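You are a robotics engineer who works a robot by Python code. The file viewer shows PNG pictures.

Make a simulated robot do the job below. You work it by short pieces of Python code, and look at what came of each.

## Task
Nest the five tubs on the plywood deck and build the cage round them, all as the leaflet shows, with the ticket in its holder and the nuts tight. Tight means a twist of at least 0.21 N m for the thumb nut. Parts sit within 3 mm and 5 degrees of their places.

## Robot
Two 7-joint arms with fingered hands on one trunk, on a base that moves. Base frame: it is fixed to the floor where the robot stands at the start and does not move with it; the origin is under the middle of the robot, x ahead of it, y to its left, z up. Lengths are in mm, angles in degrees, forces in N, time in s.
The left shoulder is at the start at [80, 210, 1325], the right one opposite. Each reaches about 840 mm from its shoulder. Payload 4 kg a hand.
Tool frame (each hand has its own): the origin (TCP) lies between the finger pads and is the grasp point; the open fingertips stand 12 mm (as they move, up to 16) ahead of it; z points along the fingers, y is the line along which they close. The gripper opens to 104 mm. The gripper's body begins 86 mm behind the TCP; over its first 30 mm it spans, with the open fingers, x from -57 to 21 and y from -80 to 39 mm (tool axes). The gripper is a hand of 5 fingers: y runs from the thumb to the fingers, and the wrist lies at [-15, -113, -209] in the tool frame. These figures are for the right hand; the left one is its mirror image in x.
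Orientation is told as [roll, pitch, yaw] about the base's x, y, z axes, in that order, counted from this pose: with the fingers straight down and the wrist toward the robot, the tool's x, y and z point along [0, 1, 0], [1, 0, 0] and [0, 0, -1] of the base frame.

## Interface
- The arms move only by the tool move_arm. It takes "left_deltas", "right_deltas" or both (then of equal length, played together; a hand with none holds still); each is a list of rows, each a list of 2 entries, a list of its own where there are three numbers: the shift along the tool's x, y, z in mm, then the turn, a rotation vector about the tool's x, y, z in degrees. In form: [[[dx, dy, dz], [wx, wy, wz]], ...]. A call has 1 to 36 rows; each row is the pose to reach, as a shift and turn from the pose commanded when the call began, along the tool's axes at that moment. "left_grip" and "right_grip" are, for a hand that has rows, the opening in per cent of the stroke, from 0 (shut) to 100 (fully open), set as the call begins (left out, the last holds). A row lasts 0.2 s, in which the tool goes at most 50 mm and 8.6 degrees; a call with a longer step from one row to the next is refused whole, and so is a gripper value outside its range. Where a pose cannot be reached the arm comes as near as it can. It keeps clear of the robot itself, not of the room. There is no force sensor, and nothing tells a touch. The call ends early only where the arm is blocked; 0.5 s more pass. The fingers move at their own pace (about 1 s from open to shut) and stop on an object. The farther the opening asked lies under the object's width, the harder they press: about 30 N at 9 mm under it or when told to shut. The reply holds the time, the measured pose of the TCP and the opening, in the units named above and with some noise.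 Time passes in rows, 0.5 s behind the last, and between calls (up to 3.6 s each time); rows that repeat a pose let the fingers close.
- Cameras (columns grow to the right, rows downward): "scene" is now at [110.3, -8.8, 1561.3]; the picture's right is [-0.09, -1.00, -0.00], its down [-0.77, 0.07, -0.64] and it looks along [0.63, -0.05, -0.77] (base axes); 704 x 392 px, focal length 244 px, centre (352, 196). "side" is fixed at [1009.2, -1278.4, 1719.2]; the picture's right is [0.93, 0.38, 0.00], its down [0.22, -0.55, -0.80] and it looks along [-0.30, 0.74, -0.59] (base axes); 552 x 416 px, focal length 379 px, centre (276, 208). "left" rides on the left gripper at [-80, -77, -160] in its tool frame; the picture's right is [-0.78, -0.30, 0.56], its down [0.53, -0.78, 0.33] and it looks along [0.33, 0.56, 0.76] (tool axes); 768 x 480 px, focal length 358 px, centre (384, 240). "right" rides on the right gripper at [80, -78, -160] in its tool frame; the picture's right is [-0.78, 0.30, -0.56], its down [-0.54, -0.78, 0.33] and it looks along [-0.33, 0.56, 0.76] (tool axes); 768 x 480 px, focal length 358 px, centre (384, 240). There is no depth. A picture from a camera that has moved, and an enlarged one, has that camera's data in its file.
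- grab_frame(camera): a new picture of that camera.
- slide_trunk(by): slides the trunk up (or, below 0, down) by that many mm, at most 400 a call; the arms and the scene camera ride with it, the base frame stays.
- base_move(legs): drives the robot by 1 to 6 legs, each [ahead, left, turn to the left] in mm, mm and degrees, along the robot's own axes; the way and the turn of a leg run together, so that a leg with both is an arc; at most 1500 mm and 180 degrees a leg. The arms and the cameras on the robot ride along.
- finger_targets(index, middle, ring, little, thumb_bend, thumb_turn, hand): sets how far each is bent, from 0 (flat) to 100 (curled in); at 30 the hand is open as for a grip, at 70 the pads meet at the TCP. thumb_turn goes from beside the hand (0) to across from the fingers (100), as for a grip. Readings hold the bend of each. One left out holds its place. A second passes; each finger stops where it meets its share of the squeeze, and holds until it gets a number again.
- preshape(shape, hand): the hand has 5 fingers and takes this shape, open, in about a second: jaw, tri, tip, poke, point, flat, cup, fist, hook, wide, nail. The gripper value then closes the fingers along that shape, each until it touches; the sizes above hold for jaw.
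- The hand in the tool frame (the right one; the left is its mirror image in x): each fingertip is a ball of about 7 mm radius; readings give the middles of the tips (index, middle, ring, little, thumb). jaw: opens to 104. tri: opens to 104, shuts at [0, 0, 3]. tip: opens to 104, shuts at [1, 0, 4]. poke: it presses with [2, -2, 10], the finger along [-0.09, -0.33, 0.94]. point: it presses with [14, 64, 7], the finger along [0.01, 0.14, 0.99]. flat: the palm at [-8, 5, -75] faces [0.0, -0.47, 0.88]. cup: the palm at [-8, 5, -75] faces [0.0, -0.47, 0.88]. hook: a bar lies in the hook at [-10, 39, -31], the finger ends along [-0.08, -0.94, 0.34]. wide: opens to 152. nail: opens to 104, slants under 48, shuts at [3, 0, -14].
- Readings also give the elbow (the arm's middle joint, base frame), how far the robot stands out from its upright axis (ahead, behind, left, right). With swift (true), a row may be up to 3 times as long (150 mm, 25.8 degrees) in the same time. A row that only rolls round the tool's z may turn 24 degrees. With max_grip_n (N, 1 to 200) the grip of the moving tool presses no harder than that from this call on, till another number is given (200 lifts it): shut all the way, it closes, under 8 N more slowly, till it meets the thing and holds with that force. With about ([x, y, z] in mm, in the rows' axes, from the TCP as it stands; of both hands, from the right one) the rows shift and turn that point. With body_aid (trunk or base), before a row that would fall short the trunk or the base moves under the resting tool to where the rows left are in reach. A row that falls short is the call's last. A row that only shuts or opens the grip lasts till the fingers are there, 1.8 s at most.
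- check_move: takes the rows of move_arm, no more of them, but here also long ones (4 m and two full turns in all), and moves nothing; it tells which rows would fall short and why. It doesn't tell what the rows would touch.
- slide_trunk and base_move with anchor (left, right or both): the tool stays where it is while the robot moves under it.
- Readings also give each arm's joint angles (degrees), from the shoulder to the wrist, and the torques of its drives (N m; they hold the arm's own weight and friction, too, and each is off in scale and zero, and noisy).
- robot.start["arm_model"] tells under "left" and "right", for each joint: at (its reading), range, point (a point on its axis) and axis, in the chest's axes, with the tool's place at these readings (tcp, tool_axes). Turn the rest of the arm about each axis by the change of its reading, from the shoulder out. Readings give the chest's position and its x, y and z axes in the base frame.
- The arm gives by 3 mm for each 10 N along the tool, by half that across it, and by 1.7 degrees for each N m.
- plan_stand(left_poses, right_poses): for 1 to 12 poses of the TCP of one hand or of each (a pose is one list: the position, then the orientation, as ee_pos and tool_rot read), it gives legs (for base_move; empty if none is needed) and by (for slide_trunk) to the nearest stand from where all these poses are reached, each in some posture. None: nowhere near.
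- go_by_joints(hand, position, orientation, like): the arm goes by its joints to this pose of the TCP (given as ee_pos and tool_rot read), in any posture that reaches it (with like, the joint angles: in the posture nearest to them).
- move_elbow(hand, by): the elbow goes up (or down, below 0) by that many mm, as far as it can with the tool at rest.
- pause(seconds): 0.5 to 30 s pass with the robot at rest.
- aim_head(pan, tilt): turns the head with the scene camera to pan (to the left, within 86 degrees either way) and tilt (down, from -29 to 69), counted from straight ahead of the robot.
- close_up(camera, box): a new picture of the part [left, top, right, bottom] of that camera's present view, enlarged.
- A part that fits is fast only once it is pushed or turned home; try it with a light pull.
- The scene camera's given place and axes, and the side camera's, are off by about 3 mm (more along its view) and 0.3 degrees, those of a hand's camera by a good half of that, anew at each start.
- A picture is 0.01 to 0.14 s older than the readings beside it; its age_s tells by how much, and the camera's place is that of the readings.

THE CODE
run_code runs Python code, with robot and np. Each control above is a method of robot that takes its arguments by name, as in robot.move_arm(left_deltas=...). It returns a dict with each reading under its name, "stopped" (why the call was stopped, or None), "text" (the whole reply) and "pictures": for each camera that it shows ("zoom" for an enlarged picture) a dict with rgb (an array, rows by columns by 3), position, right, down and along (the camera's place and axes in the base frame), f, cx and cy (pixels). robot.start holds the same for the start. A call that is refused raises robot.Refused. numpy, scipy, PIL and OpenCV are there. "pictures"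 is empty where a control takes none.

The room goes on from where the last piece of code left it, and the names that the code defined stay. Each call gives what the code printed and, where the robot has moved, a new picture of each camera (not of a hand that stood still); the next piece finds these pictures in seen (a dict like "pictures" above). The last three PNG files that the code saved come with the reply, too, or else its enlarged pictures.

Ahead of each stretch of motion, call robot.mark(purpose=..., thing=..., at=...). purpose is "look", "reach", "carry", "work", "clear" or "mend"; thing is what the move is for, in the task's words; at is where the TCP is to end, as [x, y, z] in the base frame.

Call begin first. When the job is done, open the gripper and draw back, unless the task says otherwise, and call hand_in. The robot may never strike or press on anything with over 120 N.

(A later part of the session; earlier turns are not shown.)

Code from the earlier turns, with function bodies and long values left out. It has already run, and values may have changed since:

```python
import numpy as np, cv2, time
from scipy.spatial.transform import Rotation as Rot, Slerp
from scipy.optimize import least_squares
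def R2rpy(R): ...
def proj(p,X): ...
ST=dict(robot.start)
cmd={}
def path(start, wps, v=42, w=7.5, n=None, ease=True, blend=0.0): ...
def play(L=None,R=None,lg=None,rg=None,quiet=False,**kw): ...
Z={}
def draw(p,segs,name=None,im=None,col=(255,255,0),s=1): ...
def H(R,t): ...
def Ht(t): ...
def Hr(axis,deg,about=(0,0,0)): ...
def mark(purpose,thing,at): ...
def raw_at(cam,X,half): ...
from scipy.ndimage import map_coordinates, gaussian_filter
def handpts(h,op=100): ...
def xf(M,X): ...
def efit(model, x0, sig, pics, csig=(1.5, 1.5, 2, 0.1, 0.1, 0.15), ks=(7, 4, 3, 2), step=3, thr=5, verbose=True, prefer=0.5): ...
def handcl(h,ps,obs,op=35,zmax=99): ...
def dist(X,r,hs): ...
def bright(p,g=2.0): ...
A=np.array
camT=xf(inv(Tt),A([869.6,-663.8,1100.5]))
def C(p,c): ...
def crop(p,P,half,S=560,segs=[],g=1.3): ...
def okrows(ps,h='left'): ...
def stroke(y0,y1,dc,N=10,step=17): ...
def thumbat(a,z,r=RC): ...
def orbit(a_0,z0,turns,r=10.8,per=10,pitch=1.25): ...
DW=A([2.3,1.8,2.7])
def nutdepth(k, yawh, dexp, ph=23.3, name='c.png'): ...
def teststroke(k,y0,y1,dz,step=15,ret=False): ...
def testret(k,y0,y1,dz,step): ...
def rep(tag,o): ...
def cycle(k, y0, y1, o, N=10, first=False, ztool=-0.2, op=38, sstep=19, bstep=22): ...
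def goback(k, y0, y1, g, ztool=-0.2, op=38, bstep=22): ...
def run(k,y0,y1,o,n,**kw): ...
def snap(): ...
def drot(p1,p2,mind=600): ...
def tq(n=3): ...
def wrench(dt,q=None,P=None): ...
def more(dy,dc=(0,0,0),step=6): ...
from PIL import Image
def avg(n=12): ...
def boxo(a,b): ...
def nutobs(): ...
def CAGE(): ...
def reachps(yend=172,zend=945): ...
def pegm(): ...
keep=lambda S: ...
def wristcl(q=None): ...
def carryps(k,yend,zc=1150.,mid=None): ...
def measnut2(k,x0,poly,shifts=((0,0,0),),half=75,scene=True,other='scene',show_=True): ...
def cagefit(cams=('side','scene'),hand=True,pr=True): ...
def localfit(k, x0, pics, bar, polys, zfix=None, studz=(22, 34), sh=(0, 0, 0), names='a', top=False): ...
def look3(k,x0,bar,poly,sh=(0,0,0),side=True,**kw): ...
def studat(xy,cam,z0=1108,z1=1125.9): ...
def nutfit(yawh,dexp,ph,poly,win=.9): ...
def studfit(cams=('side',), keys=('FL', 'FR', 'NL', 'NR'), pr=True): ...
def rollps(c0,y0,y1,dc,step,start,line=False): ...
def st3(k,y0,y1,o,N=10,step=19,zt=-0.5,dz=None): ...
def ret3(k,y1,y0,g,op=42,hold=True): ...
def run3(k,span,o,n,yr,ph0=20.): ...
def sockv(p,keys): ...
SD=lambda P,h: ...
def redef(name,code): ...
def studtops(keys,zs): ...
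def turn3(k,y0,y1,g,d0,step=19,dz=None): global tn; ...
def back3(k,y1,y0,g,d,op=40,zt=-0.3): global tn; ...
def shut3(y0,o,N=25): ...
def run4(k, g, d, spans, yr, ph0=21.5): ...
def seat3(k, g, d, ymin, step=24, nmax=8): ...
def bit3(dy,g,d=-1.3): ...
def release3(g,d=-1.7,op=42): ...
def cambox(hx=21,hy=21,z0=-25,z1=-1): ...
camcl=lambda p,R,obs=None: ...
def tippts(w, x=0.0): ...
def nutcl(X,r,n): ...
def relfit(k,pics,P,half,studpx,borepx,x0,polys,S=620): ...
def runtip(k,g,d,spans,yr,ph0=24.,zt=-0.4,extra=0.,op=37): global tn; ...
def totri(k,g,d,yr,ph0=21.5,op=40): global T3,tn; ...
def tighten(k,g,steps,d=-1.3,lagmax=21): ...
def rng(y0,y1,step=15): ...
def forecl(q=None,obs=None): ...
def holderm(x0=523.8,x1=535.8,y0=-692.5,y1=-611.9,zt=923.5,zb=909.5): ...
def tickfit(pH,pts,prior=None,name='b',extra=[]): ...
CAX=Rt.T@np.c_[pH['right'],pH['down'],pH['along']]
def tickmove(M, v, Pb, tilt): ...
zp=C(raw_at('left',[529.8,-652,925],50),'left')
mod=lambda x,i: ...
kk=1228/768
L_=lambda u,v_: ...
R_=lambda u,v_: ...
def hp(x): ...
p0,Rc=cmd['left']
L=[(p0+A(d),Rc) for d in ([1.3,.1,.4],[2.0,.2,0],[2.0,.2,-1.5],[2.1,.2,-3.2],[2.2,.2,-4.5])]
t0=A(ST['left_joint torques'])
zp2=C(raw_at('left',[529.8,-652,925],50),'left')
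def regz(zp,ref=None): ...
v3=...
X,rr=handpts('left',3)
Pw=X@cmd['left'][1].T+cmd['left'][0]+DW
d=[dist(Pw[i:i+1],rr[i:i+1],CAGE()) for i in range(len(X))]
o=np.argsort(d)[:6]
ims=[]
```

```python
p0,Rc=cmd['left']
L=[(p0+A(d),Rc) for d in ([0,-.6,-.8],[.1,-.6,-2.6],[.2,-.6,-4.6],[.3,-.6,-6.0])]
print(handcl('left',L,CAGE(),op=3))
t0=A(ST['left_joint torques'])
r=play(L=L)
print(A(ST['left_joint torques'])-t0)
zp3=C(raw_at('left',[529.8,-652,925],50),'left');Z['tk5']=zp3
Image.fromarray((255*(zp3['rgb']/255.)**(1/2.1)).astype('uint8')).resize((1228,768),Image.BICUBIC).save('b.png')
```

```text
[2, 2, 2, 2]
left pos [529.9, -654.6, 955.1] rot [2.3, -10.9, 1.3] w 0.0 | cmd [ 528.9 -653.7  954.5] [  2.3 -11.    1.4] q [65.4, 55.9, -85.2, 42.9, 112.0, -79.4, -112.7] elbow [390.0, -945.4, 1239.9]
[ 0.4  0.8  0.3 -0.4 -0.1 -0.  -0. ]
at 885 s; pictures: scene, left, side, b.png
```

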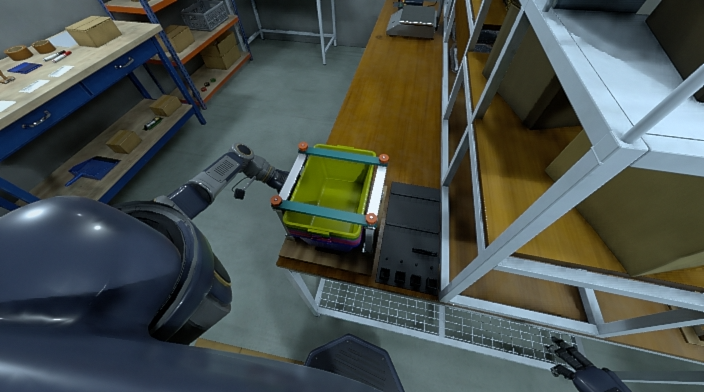

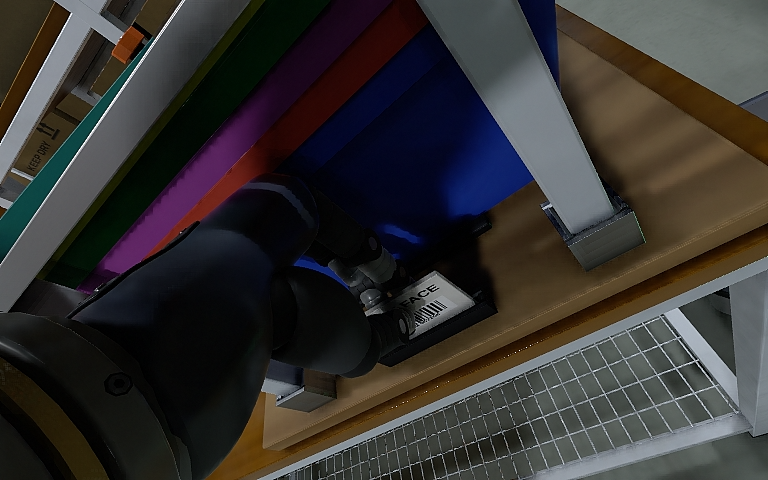

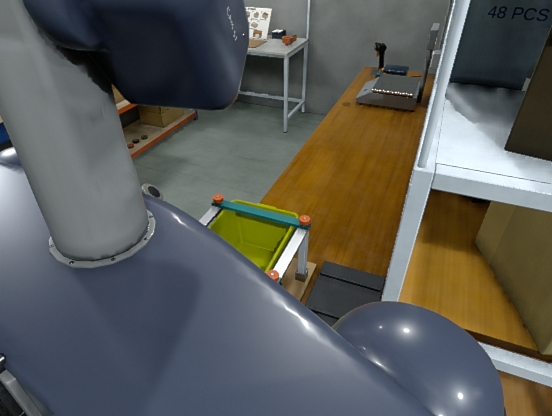

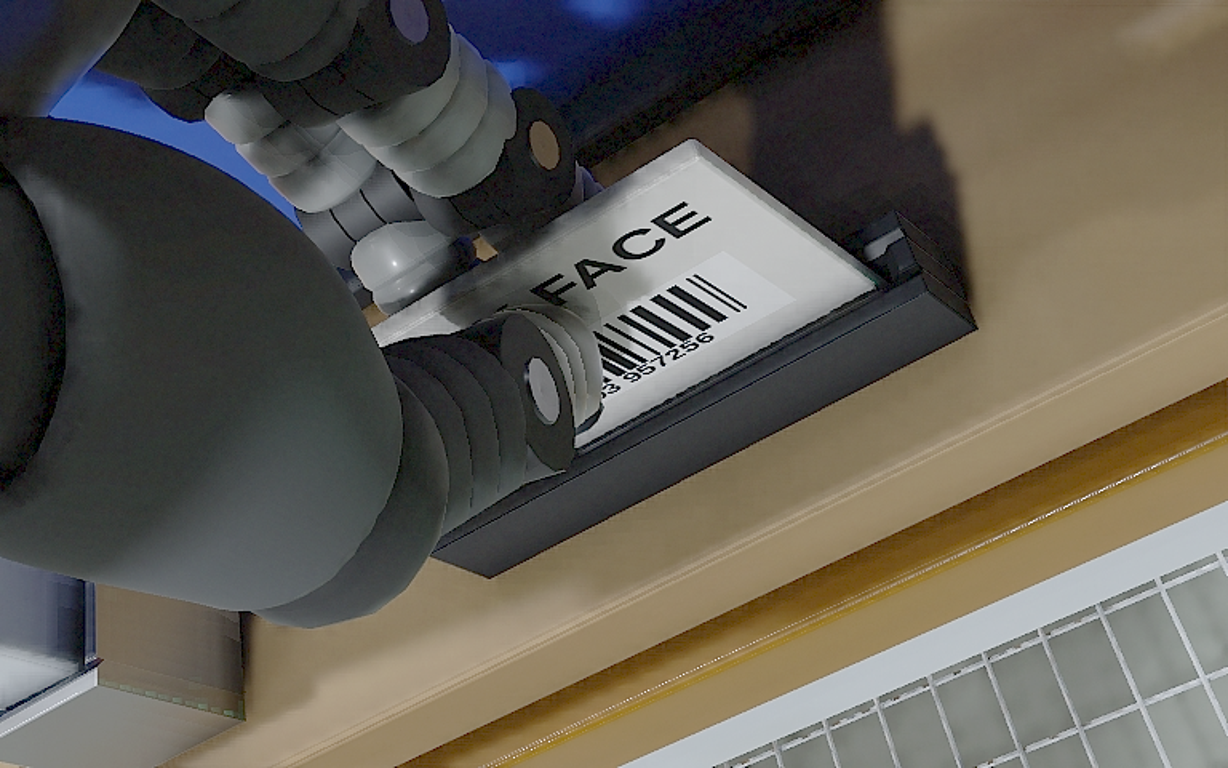

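```python
def handM(p):
    Rt=np.c_[p['right'],p['down'],p['along']]@np.linalg.inv(CAX);return H(Rt,p['position']-Rt@camT)
def tickM(p,v): return handM(p)@Ht([0,v[1],3.6])@H(Rot.from_rotvec(np.radians(v[3:6])).as_matrix(),[0,0,0])@Ht([v[0],0,v[2]-3.6])
def rect(p,M,S=8):
    xs=(np.arange(int(80*S))+.5)/S-40;zs=(np.arange(int(56*S))+.5)/S-3
    XX,ZZ=np.meshgrid(-xs,zs);P=xf(M,np.c_[XX.ravel(),np.full(XX.size,-1.1),ZZ.ravel()]);uv=proj(p,P).reshape(*XX.shape,2).astype('float32')-.5
    return cv2.remap((255*(p['rgb']/255.)**(1/1.8)).astype('uint8'),uv[...,0],uv[...,1],cv2.INTER_CUBIC)
vv2=v3.copy();Mref=tickM(zp2,vv2);Tref=rect(zp2,Mref)
def track(p,M0,Tref=Tref,S=8,reg=(-8,37,-2,36),pri=(3,3,3,6,6,6)):
    # photometric fit of the ticket's face
    xs=np.arange(reg[0]+12,reg[1],.25);zs=np.arange(reg[2],reg[3],.25);XX,ZZ=np.meshgrid(xs,zs)
    keep=(XX<35.2)&(ZZ>-.2)&(XX>5)
    XX=XX[keep];ZZ=ZZ[keep];Pl=np.c_[-XX,np.full(XX.size,-1.1),ZZ]
    from scipy.ndimage import map_coordinates as mc
    def hpf(g,s): g=g.astype(float).mean(2);return gaussian_filter(g,s)-gaussian_filter(g,s*4+4)
    x=np.zeros(6)
    Mx=lambda x:M0@Ht([-18,0,20])@H(Rot.from_rotvec(np.radians(x[3:])).as_matrix(),x[:3])@Ht([18,0,-20])
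    uv0=proj(zp2,xf(Mref,Pl))
    for s in (4,2,1):
        a=mc(hpf(zp2['rgb'],s),uv0[:,::-1].T-.5,order=1);a/=a.std();g=hpf(p['rgb'],s)
        def res(x):
            b=mc(g,proj(p,xf(Mx(x),Pl))[:,::-1].T-.5,order=1);return np.r_[(b/b.std()-a)*.15,x/A(pri)]
        f=least_squares(res,x,diff_step=None,x_scale=1.,jac='3-point');x=f.x
    print('track',x.round(2),'rms',np.sqrt((f.fun[:-6]**2).mean())/.15)
    M=Mx(x);c=xf(M,A([[-35,0,0],[-35,0,50],[35,0,50],[35,0,0.]]));print('corners',c.round(1).tolist())
    print('tilt %.1f, yaw %.1f, slope %.1f'%(np.degrees(np.arctan2(M[0,2],-M[2,2])),np.degrees(np.arctan2(-M[0,0],M[1,0])),np.degrees(np.arcsin(M[2,0]))))
    return M
zq,hm=regz(zp3);M5=track(zq,tickM(zq,vv2))
Image.fromarray(np.hstack([Tref,rect(zq,tickM(zq,vv2))])).save('a.png')
print(ST['left_fingertips'],ST['left_bend'])
```

```text
n [148] of [182] med px 0.53 cam [[0.27, -1.58, -0.41, -0.01, -0.0, -0.02]]
shift [ 0.8 -1.2  0.8]
track [ 0.1 -0.   0.2  1.6  0.6 -0.1] rms 0.11232120780935188
corners [[528.1, -688.2, 964.3], [529.7, -687.3, 914.3], [529.7, -617.3, 915.6], [528.1, -618.2, 965.6]]
tilt 1.8, yaw 0.0, slope 1.0
[[-9.0, 2.3, 3.8], [10.1, 3.4, 3.6], [25.1, -4.4, -66.0], [36.7, -6.2, -70.5], [0.4, -10.1, 2.2]] [70.0, 71.0, 100.0, 100.0, 68.0, 100.0]
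at 885 s; pictures: a.png
```

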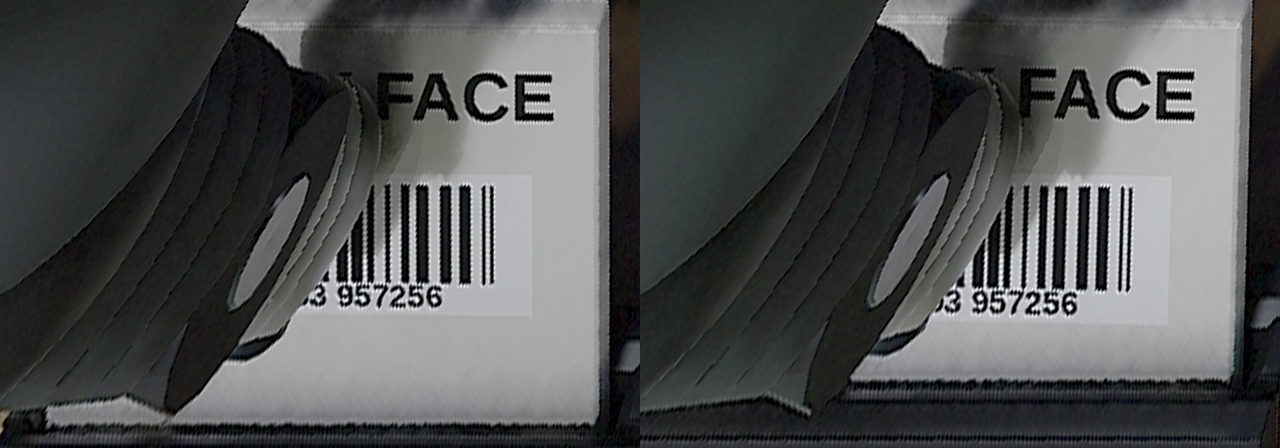

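```python
p0,Rc=cmd['left']
L=[(p0+A(d),Rc) for d in ([.1,.1,-2],[.3,.2,-4],[.4,.3,-5.6],[.5,.3,-6.8])]
print(handcl('left',L,CAGE(),op=3))
t0=A(ST['left_joint torques'])
r=play(L=L)
print(A(ST['left_joint torques'])-t0)
zp4=C(raw_at('left',[529.8,-652,925],50),'left');Z['tk6']=zp4
Image.fromarray((255*(zp4['rgb']/255.)**(1/2.1)).astype('uint8')).resize((1228,768),Image.BICUBIC).save('b.png')
zq,hm=regz(zp4);M6=track(zq,tickM(zq,vv2))
```

```text
[2, 4, 4, 5]
left pos [530.6, -654.7, 952.7] rot [2.5, -11.3, 1.3] w 0.0 | cmd [ 529.4 -653.4  947.7] [  2.3 -11.    1.4] q [64.6, 55.7, -84.7, 41.6, 112.1, -79.5, -113.5] elbow [393.0, -942.7, 1239.0]
[ 0.3 -2.2 -2.1 -0.9 -1.1  1.1 -0. ]
n [143] of [182] med px 0.57 cam [[0.58, -0.99, -0.32, -0.01, -0.0, -0.02]]
shift [ 0.4 -1.1  0.3]
track [ 0.1  0.5 -1.3  3.2 -0.8 -0.1] rms 0.1512981742419103
corners [[530.1, -688.4, 963.1], [530.3, -688.6, 913.1], [530.3, -618.6, 912.9], [530.1, -618.4, 962.9]]
tilt 0.3, yaw -0.0, slope -0.1
at 886 s; pictures: scene, side, b.png
```

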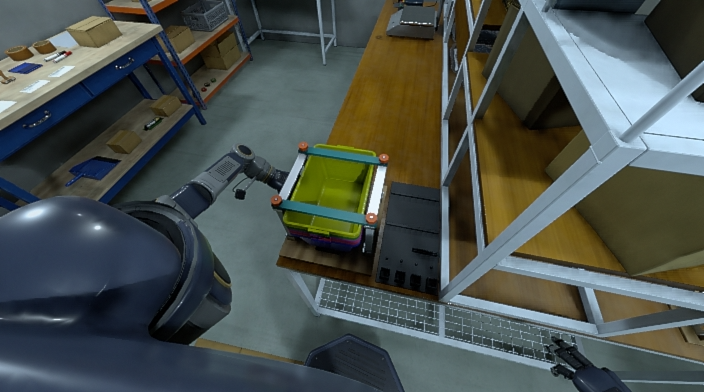

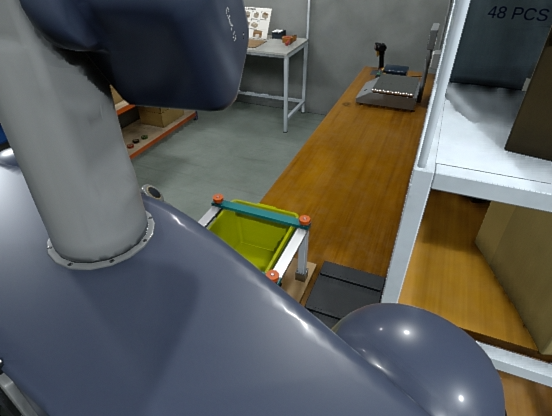

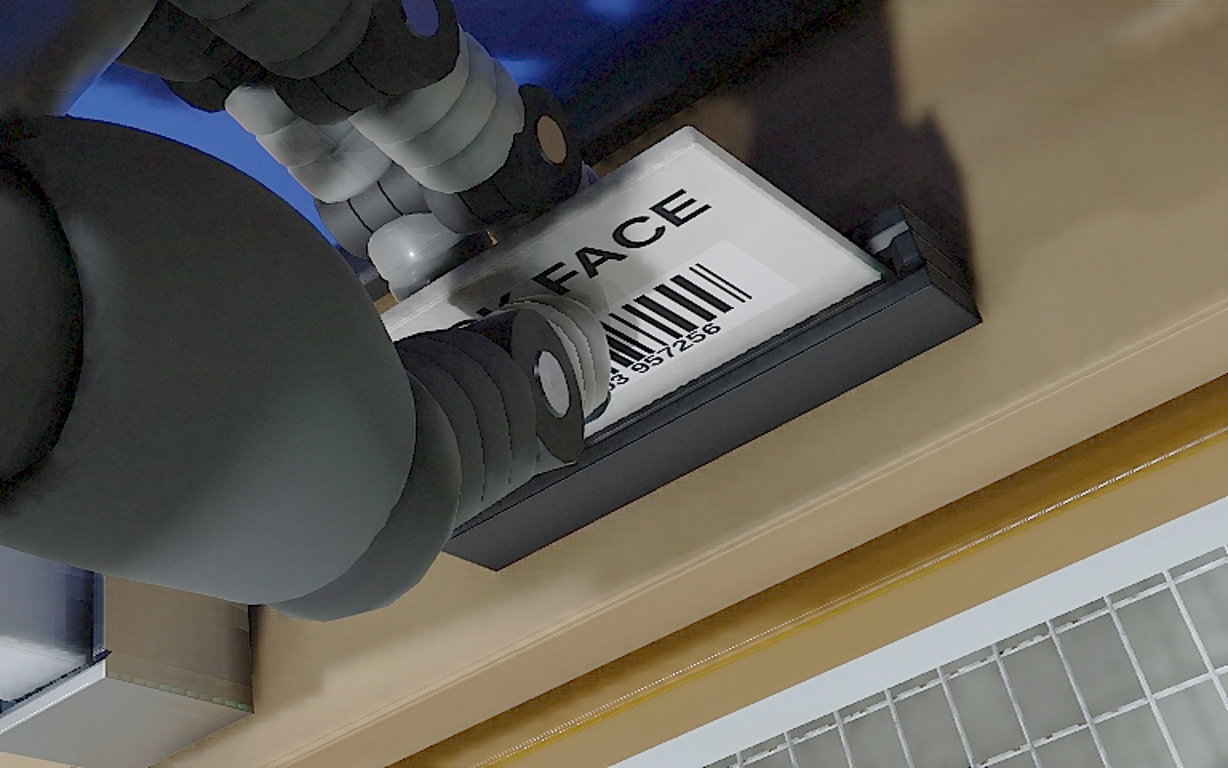

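```python
print(list(Z.keys())[-40:])
ims=[]
for P,hf in (([529,-687,920],13),([527,-660,945],42)):
    z_=C(raw_at('left',P,hf),'left')
    q,im=crop(z_,A(P,float),hf,S=700,g=2.6);ims.append(im)
Image.fromarray(np.hstack(ims)).save('b.png')
# older pictures in which the empty holder is seen from above
Ph=A([529.5,-651,920]);cand=[]
for k_,p in Z.items():
    if isinstance(p,dict) and 'rgb' in p and 'position' in p:
        d=Ph-p['position'];dep=d@p['along']
        if dep>0:
            uv=proj(p,Ph)
            if 0<uv[0]<p['rgb'].shape[1] and 0<uv[1]<p['rgb'].shape[0]: cand.append((k_,round(p['f']/dep,2),round(np.degrees(np.arctan2(d[0],-d[2])),1)))
print(cand)
```

```text
['r_tray3', 'sP', 'cP', 'cD', 'l_tray2', 'l_tray2z', 'r_end', 'l_tray3', 'l_tray3z', 'k_side', 'k_scene', 'k_right', 'k_left', 'f_side', 'f_scene', 'f_side2', 'f_side_b', 'f_scene_b', 'sT', 'sR', 'cR', 'sP2', 'cP2', 'rP2', 'm_r', 'm_s', 'm_c', 'm_s2', 'beam1', 'holder1', 'lean1', 'holder2', 'holder3', 'tickS', 'tk1', 'tk2', 'tk3', 'tk4', 'tk5', 'tk6']
[('s_all', np.float64(0.3), np.float64(33.0)), ('r_all', np.float64(0.67), np.float64(23.4)), ('s_deck', np.float64(1.43), np.float64(33.0)), ('d_deck', np.float64(1.09), np.float64(-31.0)), ('r_deck', np.float64(1.35), np.float64(3.0)), ('s_deck2', np.float64(1.16), np.float64(22.5)), ('s_end', np.float64(0.75), np.float64(-36.5)), ('r_tray1', np.float64(0.88), np.float64(-23.0)), ('r_tray3', np.float64(1.04), np.float64(-26.6)), ('cD', np.float64(1.93), np.float64(17.5)), ('l_tray2', np.float64(0.89), np.float64(-24.1)), ('k_side', np.float64(0.95), np.float64(-31.0)), ('k_scene', np.float64(1.1), np.float64(17.6)), ('k_left', np.float64(1.05), np.float64(-28.6)), ('f_scene', np.float64(1.95), np.float64(17.6)), ('f_scene_b', np.float64(1.95), np.float64(17.6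)), ('sR', np.float64(0.35), np.float64(-31.0)), ('m_r', np.float64(2.54), np.float64(16.0)), ('m_s', np.float64(1.41), np.float64(-30.9)), ('m_c', np.float64(2.06), np.float64(16.7)), ('m_s2', np.float64(2.09), np.float64(-30.9)), ('holder1', np.float64(1.7), np.float64(9.8)), ('lean1', np.float64(2.47), np.float64(9.7)), ('holder2', np.float64(2.69), np.float64(16.4)), ('holder3', np.float64(2.94), np.float64(10.7)), ('tk1', np.float64(3.49), np.float64(32.9)), ('tk2', np.float64(3.6), np.float64(30.3)), ('tk3', np.float64(1.58), np.float64(30.3)), ('tk4', np.float64(4.69), np.float64(30.3)), ('tk5', np.float64(4.69), np.float64(31.2)), ('tk6', np.float64(4.69), np.float64(31.3))]
at 886 s; pictures: b.png
```

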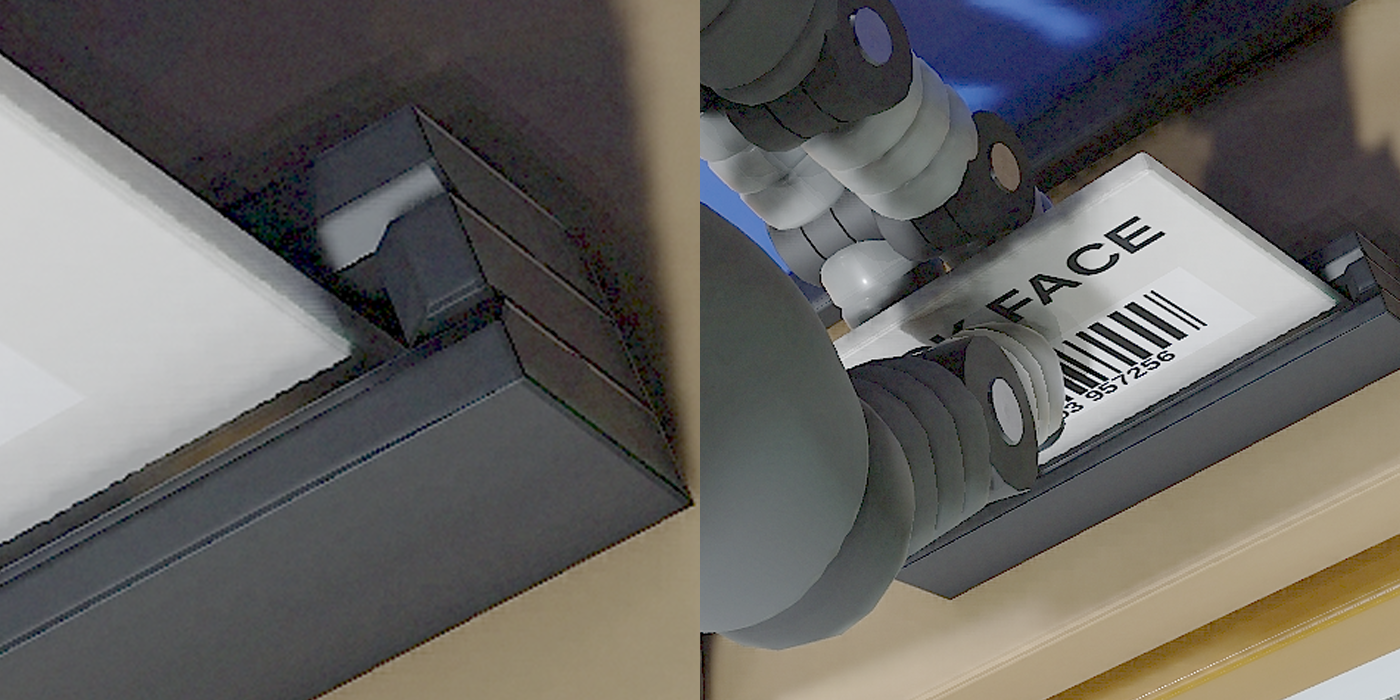

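```python
ims=[]
for k_ in ('r_deck','holder1','holder3','lean1'):
    q,im=crop(Z[k_],Ph,50,S=640,g=2.6);ims.append(im)
Image.fromarray(np.vstack([np.hstack(ims[:2]),np.hstack(ims[2:])])).save('b.png')
print(list(Z.keys())[:-40])
import os;print([f for f in os.listdir('.') if f.endswith('.png')])
```

```text
['s_all', 's_blue', 's_red', 's_green', 'd_blue', 'd_green', 'l_all', 'r_all', 'l_green', 's_deck', 'd_deck', 'r_deck', 's_deck2', 's_tray2', 'r_blue', 's_end', 's_g2', 'd_g2', 'l_g2', 'r_g2', 'y_scene', 'y_side', 'r_tray1', 'l_tray1', 'r_tray2']
['a.png', 'c.png', 'scene.png', 'left.png', 'side.png', 'b.png']
at 886 s; pictures: b.png
```

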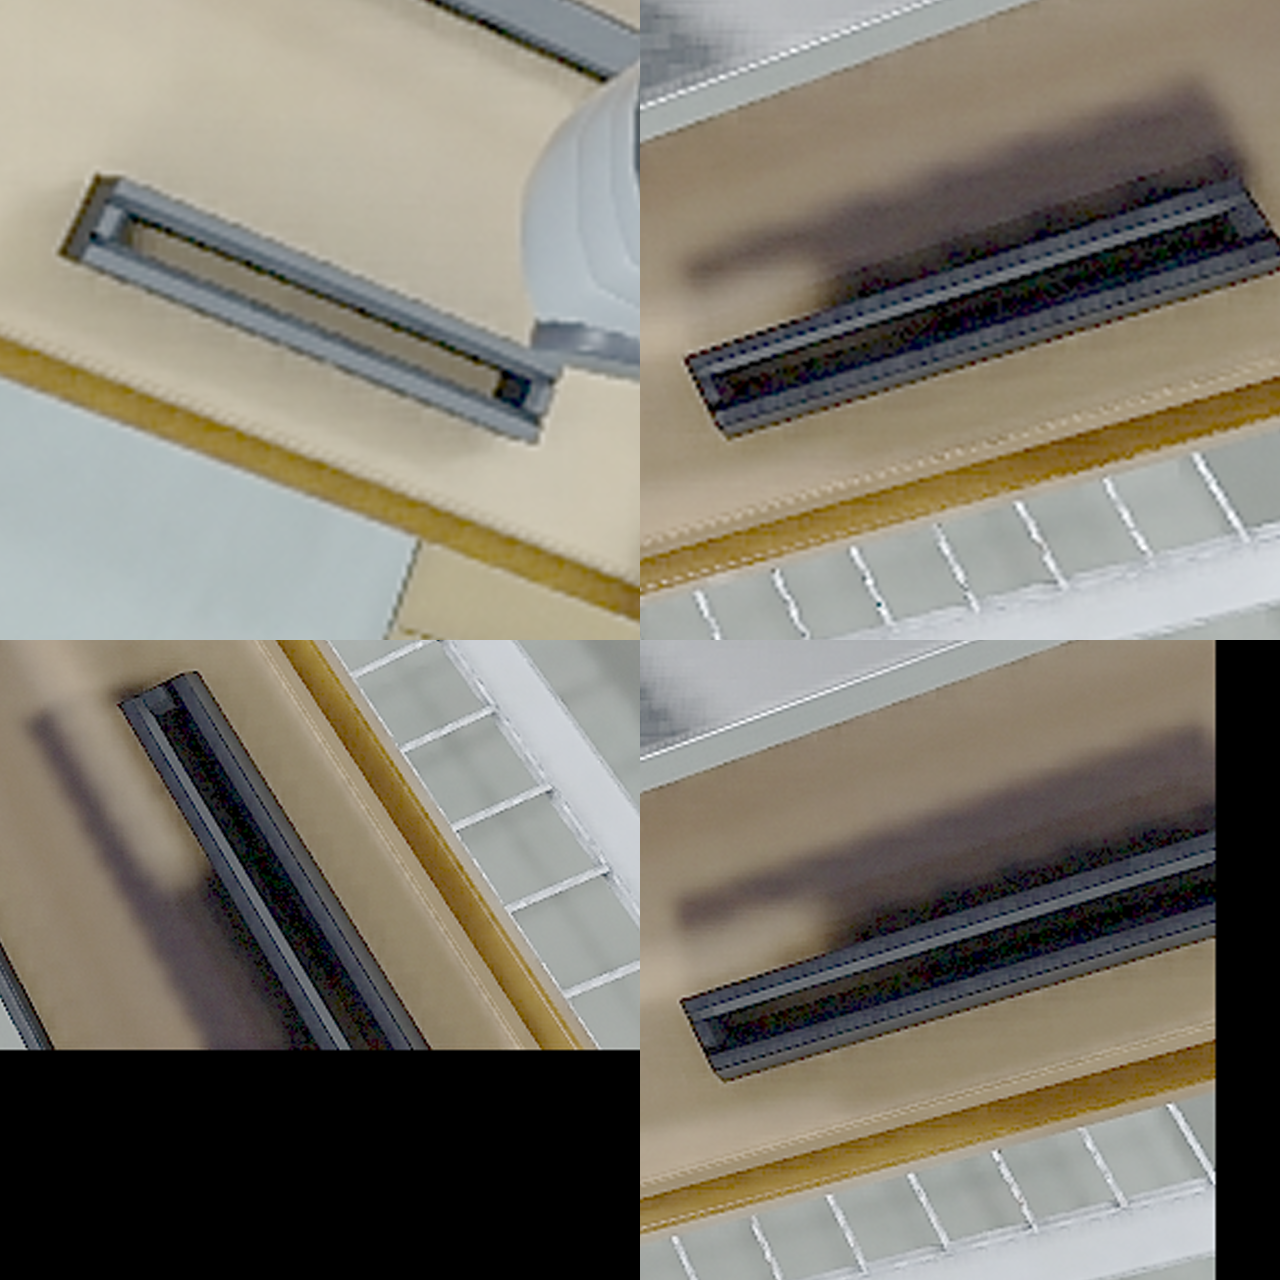

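```python
from scipy.ndimage import map_coordinates as mc
# relative camera motion from static things (holder front, its end face) by photometric fit
def statics():
    P=[]
    for y in np.arange(-694,-640,.3):
        for z in np.arange(908,925,.3): P.append([523.4,y,z])
    for x in np.arange(523.4,536,.3):
        for z in np.arange(908,924.5,.3): P.append([x,-691.3,z])
    for y in np.arange(-625,-607,.3):
        for z in np.arange(907,916,.3): P.append([523.4,y,z])
    return A(P)
zq4,_=regz(zp2)
Ps=statics()
def hp2(p,s):
    g=np.log(p['rgb'].astype(float).mean(2)+8);return gaussian_filter(g,s)-gaussian_filter(g,s*3+3)
def relreg(p,ref=zq4):
    x=np.zeros(6);sg=A([3,3,3,.15,.15,.15])
    def cam(x):
        q=dict(p);Rr=Rot.from_rotvec(np.radians(x[3:])).as_matrix();q['position']=p['position']+x[:3]
        for k_ in('right','down','along'): q[k_]=Rr@p[k_]
        return q
    for s in (5,2.5,1.2):
        a=mc(hp2(ref,s),proj(ref,Ps)[:,::-1].T-.5,order=1);sa=a.std();g=hp2(p,s)
        f=least_squares(lambda x:np.r_[(mc(g,proj(cam(x),Ps)[:,::-1].T-.5,order=1)-a)/sa*.15,x/sg],x,jac='3-point',loss='soft_l1',f_scale=1);x=f.x
    print('rel',x.round(2),'rms %.2f'%(np.sqrt((f.fun[:-6]**2).mean())/.15));return cam(x)
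ims=[]
for nm,p in (('tk3',zp),('tk4',zp2),('tk5',zp3),('tk6',zp4)):
    print(nm);q=relreg(p);print(' cam',q['position'].round(1));M_=track(q,tickM(q,vv2));ims.append(rect(q,M_))
Image.fromarray(np.vstack([np.hstack(ims[:2]),np.hstack(ims[2:])])).save('a.png')
```

```text
n [166] of [182] med px 0.39 cam [[-0.22, -0.2, 0.02, -0.01, -0.0, -0.02]]
shift [0.2 0.1 0.2]
tk3
rel [ 1.9  0.6 -0.8 -0.1 -0.   0.2] rms 0.14
 cam [ 422.1 -741.8 1106.4]
track [ 0.   0.5  0.1 -2.2  0.4 -0.6] rms 0.09503929221879118
corners [[524.7, -686.2, 974.2], [529.5, -685.5, 924.4], [528.6, -615.5, 925.3], [523.9, -616.2, 975.0]]
tilt 5.4, yaw 0.7, slope 0.7
tk4
rel [ 0.2  0.1  0.2 -0.  -0.   0. ] rms 0.00
 cam [ 422.8 -741.6 1102.9]
track [0. 0. 0. 0. 0. 0.] rms 3.363794871709088e-13
corners [[526.3, -685.7, 971.6], [529.4, -685.3, 921.7], [529.3, -615.3, 922.3], [526.2, -615.7, 972.2]]
tilt 3.6, yaw 0.1, slope 0.5
tk5
rel [ 0.7  0.7  1.3 -0.1 -0.   0.1] rms 0.14
 cam [ 424.2 -741.8 1096.7]
track [ 0.1 -0.   0.2  1.6  0.6 -0.1] rms 0.11232120763116206
corners [[528.0, -686.3, 964.7], [529.5, -685.4, 914.8], [529.4, -615.4, 916.0], [527.8, -616.3, 966.0]]
tilt 1.8, yaw 0.1, slope 1.0
tk6
rel [ 0.1  1.8  1.3 -0.  -0.   0.2] rms 0.15
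 cam [ 424.8 -741.8 1093.8]
track [ 0.1  0.5 -1.3  3.2 -0.8 -0.1] rms 0.15129817417896088
corners [[529.7, -685.4, 964.1], [529.9, -685.5, 914.1], [529.8, -615.5, 913.9], [529.5, -615.4, 963.9]]
tilt 0.3, yaw 0.1, slope -0.2
at 886 s; pictures: a.png
```

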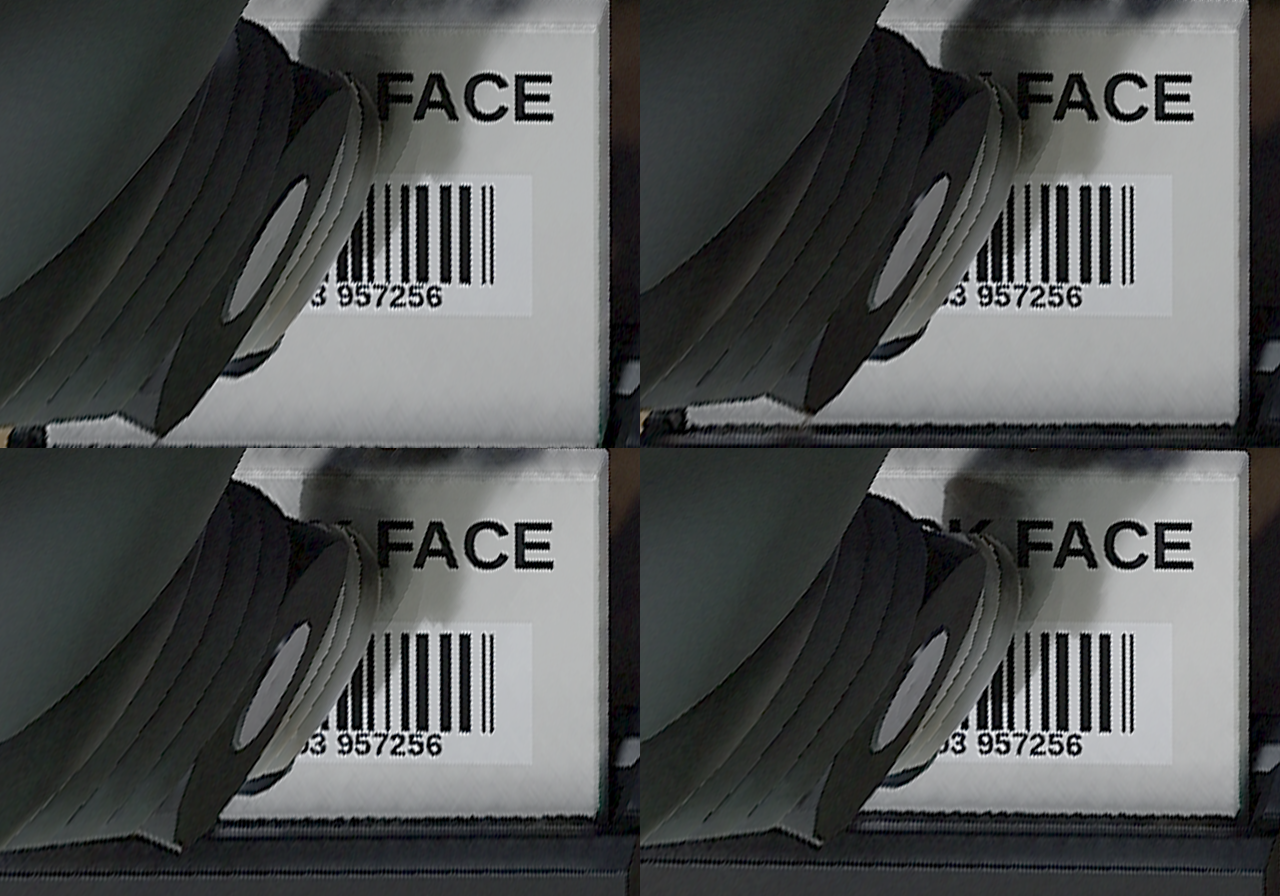

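```python
def rect2(p,M,S=8):
    xs=(np.arange(int(80*S))+.5)/S-40;zs=(np.arange(int(66*S))+.5)/S-3
    XX,ZZ=np.meshgrid(-xs,zs);P=xf(M,np.c_[XX.ravel(),np.full(XX.size,-1.1),ZZ.ravel()]);uv=proj(p,P).reshape(*XX.shape,2).astype('float32')-.5
    im=cv2.remap((255*(p['rgb']/255.)**(1/1.8)).astype('uint8'),uv[...,0],uv[...,1],cv2.INTER_CUBIC)
    for z in range(0,62,5): cv2.line(im,(600,int((z+3)*S)),(640,int((z+3)*S)),(255,255,0),1)
    return im
p1=Z['tk1'];M1=track(p1,tickM(p1,A([1.1,-3.3,-7.7,6.0,-2.4,1.6])))
q=relreg(zp);M_=track(q,tickM(q,vv2))
Image.fromarray(np.hstack([rect2(p1,M1),rect2(q,M_)])).save('a.png')
Image.fromarray(draw(bright(p1,1.6),[],s=1.5)).save('b.png')
ts=Z['tickS'];print(type(ts))
if isinstance(ts,dict): Image.fromarray(draw(bright(ts,1.3),[],s=1.5)).save('c.png')
```

```text
track [ 0.4  0.5 -0.3 -2.2  1.3 -0.9] rms 0.2883371558046448
corners [[512.8, -688.0, 984.0], [520.7, -689.0, 934.7], [521.9, -619.0, 933.5], [514.0, -618.0, 982.9]]
tilt 9.1, yaw -1.0, slope -1.0
rel [ 1.9  0.6 -0.8 -0.1 -0.   0.2] rms 0.14
track [ 0.   0.5  0.1 -2.2  0.4 -0.6] rms 0.09503929221879118
corners [[524.7, -686.2, 974.2], [529.5, -685.5, 924.4], [528.6, -615.5, 925.3], [523.9, -616.2, 975.0]]
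tilt 5.4, yaw 0.7, slope 0.7
<class 'dict'>
at 886 s; pictures: a.png, b.png, c.png
```

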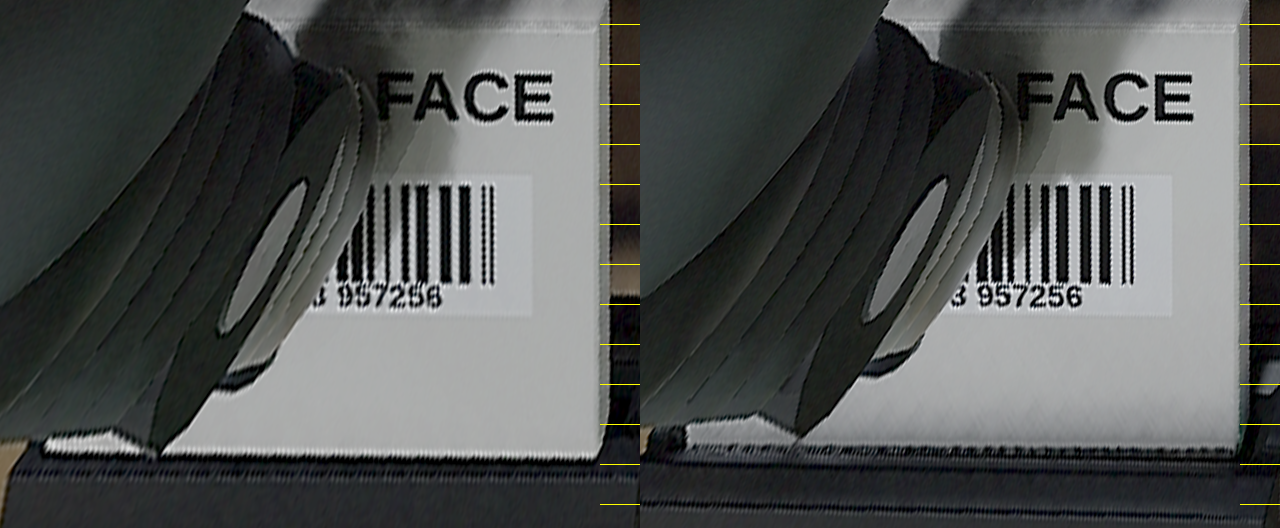

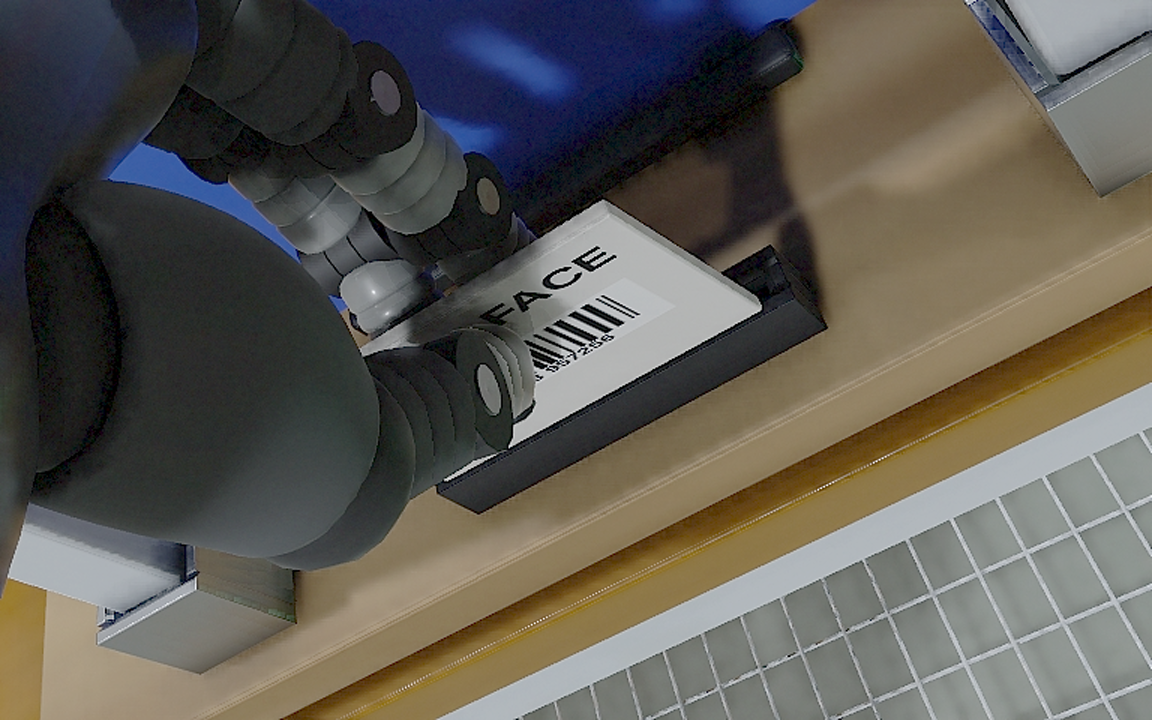

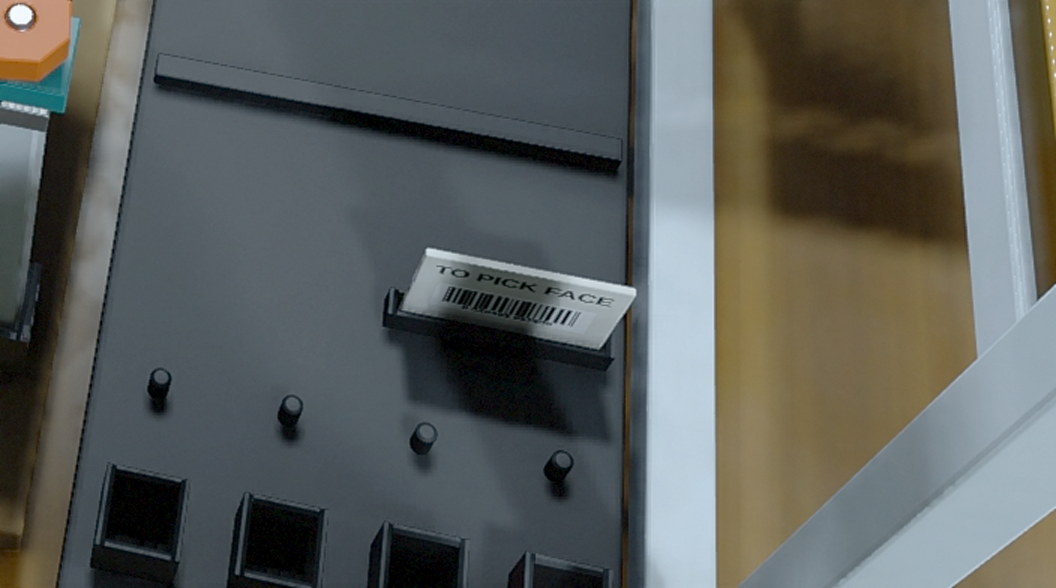

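```python
def bxh(lo,hi): return A([[1,0,0,-hi[0]],[-1,0,0,lo[0]],[0,1,0,-hi[1]],[0,-1,0,lo[1]],[0,0,1,-hi[2]],[0,0,-1,lo[2]]],float)
TK=[bxh([527.0,-687,909],[533.0,-614,964.5])]
p0,Rc=cmd['left'];Rp=lambda d:Hr([0,1,0],d)[:3,:3]@Rc
print(R2rpy(Rp(-10)))
def fine(ps,st):
    out=[];a=st
    for b in ps: out+=path(a,[b],n=3,ease=False);a=b
    return out
for op in (18,22):
    L=[(p0+A(d),Rp(a)) for d,a in (([0,0,2.5],0),([0,0,3.5],0),([-.5,0,9],-3),([-1,0,17],-8),([-2,0,24],-13),([-7,0,30],-17),([-20,0,35],-19),([-42,-1,41],-20),([-68,-3,49],-20))]
    Lf=fine(L,cmd['left'])
    print(op,'cage',handcl('left',Lf,CAGE(),op=op));print('   tick',handcl('left',Lf,TK,op=op))
print([camcl(p,R,CAGE()) for p,R in L]);print(okrows(L))
print(forecl())
print(robot.start['arm_model']['left'])
```

```text
[  2.  -20.9   1.5]
18 cage [4, 3, 2, 2, 1, 1, 1, 2, 3, 5, 7, 5, 4, 4, 5, 8, 10, 13, 17, 20, 24, 30, 34, 39, 45, 49, 54]
   tick [4, 4, 4, 4, 4, 4, 4, 4, 4, 4, 4, 4, 4, 4, 4, 6, 7, 9, 14, 17, 19, 21, 26, 31, 39, 46, 55]
22 cage [3, 2, 2, 1, 1, 1, 1, 2, 3, 5, 7, 5, 4, 3, 5, 7, 9, 12, 17, 19, 24, 30, 34, 38, 44, 48, 53]
   tick [6, 6, 6, 6, 6, 6, 6, 6, 6, 6, 6, 6, 6, 6, 6, 7, 9, 11, 15, 18, 20, 22, 26, 31, 38, 46, 54]
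[84.2, 84.2, 92.7, 106.0, 119.0, 132.8, 149.3, 172.6, 198.1]
left hand would fall short: row 8, 9 (row 8: joint 4 at its end (1 is at the shoulder); short by 11.0 mm and 1.0 degrees; the last pose is in reach with the trunk moved by -50.0 mm; with body_aid the robot looks for a place from which the rows are in reach)
left fingertips at the last pose, as now bent (base frame): [[467.0, -665.0, 995.0], [467.0, -648.0, 997.0], [424.0, -635.0, 1052.0], [419.0, -623.0, 1056.0], [455.0, -657.0, 991.0]]
False
(100.0, array([[ 407., -932., 1244.],
       [ 409., -838., 1217.],
       [ 378., -652., 1141.]]))
{'at': [0.2, 87.04, -54.29, 88.6, 43.65, -115.47, 64.03], 'range': [[-107.0, 107.0], [-66.0, 124.0], [-147.0, 147.0], [2.0, 147.0], [-164.0, 164.0], [-115.0, 115.0], [-172.0, 172.0]], 'point': [[76.5, 211.9, 70.0], [76.7, 211.8, 0.0], [166.6, 212.1, -4.4], [375.7, 229.0, -26.4], [361.1, 150.7, 30.8], [372.5, -14.7, 149.7], [414.8, -14.8, 93.9]], 'axis': [[-0.0025, 0.0013, 1.0], [0.0034, -1.0, 0.0013], [-0.9988, -0.0034, 0.0491], [-0.0379, -0.5849, -0.8102], [-0.0559, 0.8108, -0.5827], [-0.716, -0.4392, -0.5425], [-0.6042, 0.0007, 0.7969]], 'slides': [False, False, False, False, False, False, False], 'tcp': [486.6, -29.9, -59.2], 'tool_axes': [[-0.0008, 1.0, -0.0015], [1.0, 0.0008, 0.003], [0.003, -0.0015, -1.0]]}
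at 886 s; pictures: scene, side
```

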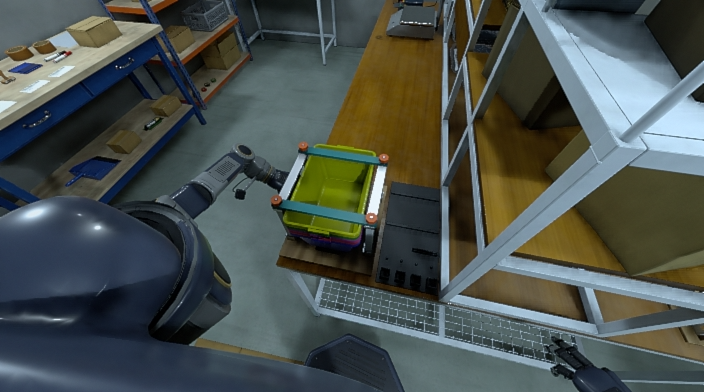

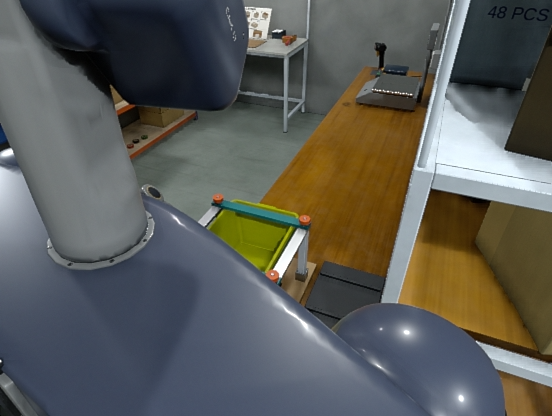

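```python
L=[(p0+A(d),Rp(a)) for d,a in (([0,0,2.5],-.5),([-.5,0,4],-2),([-1,0,9],-5.5),([-2,0,15],-9),([-4,-1,21],-11),([-11,-2,25],-11.5),([-26,-8,29],-10),([-48,-21,38],-7),([-70,-40,53],-4))]
L2=[(p0+A(d),Rp(a)) for d,a in (([-85,-60,70],-2),([-98,-84,92],0),([-106,-106,114],1),([-110,-120,128],2),([-111,-124,132],2))]
for op in (18,20):
    Lf=fine(L,cmd['left'])
    print(op,'cage',handcl('left',Lf,CAGE(),op=op));print('   tick',handcl('left',Lf,TK,op=op))
print(handcl('left',[L[-1]]+L2,CAGE()+TK,op=100))
print([camcl(p,R,CAGE()) for p,R in L+L2]);print(okrows(L+L2))
```

```text
18 cage [4, 3, 2, 3, 2, 3, 4, 6, 7, 8, 9, 7, 6, 4, 6, 8, 11, 13, 15, 17, 20, 23, 26, 30, 35, 38, 41]
   tick [4, 4, 4, 4, 4, 4, 4, 4, 4, 4, 4, 5, 5, 6, 6, 7, 7, 7, 8, 9, 11, 16, 22, 29, 38, 47, 56]
20 cage [3, 3, 2, 2, 2, 2, 4, 5, 6, 8, 9, 7, 6, 4, 5, 8, 10, 12, 15, 17, 20, 23, 26, 30, 35, 37, 41]
   tick [5, 5, 5, 5, 5, 5, 5, 5, 5, 5, 5, 6, 6, 7, 7, 8, 8, 8, 8, 9, 11, 16, 22, 29, 37, 46, 55]
[23, 24, 28, 30, 33, 34]
[85.5, 90.1, 99.7, 109.5, 116.3, 124.4, 136.0, 151.5, 167.9, 183.5, 199.0, 200.8, 201.4, 202.3]
True
at 886 s; pictures: scene, side
```

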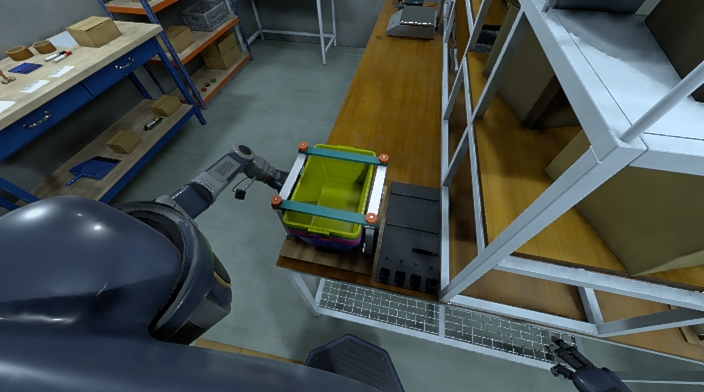

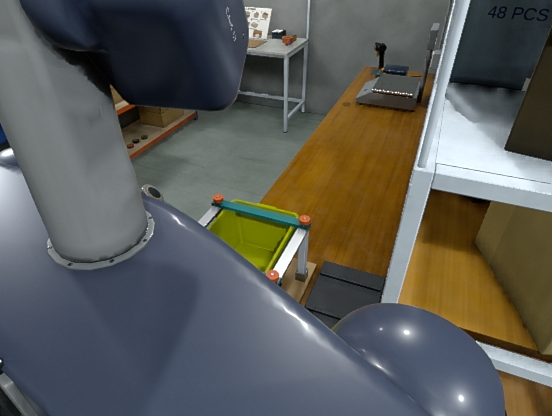

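```python
L=[(p0+A(d),Rp(a)) for d,a in (([0,0,1.5],0),([0,0,3],-.7),([-.5,0,4.5],-2.3),([-1,0,9],-5.5),([-2,0,15],-9),([-4,-1,21],-11),([-11,-2,25],-11.5),([-26,-8,29],-10),([-48,-21,38],-7),([-70,-40,53],-4))]
mark('clear','ticket',L2[-1][0])
r=play(L=L,lg=18)
zp5=C(raw_at('left',[529.8,-652,935],55),'left');Z['tk7']=zp5
Image.fromarray((255*(zp5['rgb']/255.)**(1/1.8)).astype('uint8')).resize((1228,768),Image.BICUBIC).save('b.png')
```

```text
left pos [460.7, -692.9, 1001.2] rot [1.8, -15.1, 1.6] w 16.9 | cmd [ 459.4 -693.4 1000.7] [  2.2 -14.9   1.4] q [75.6, 60.2, -85.0, 43.7, 115.4, -91.0, -116.4] elbow [361.4, -979.2, 1258.8]
at 889 s; pictures: scene, left, side, b.png
```

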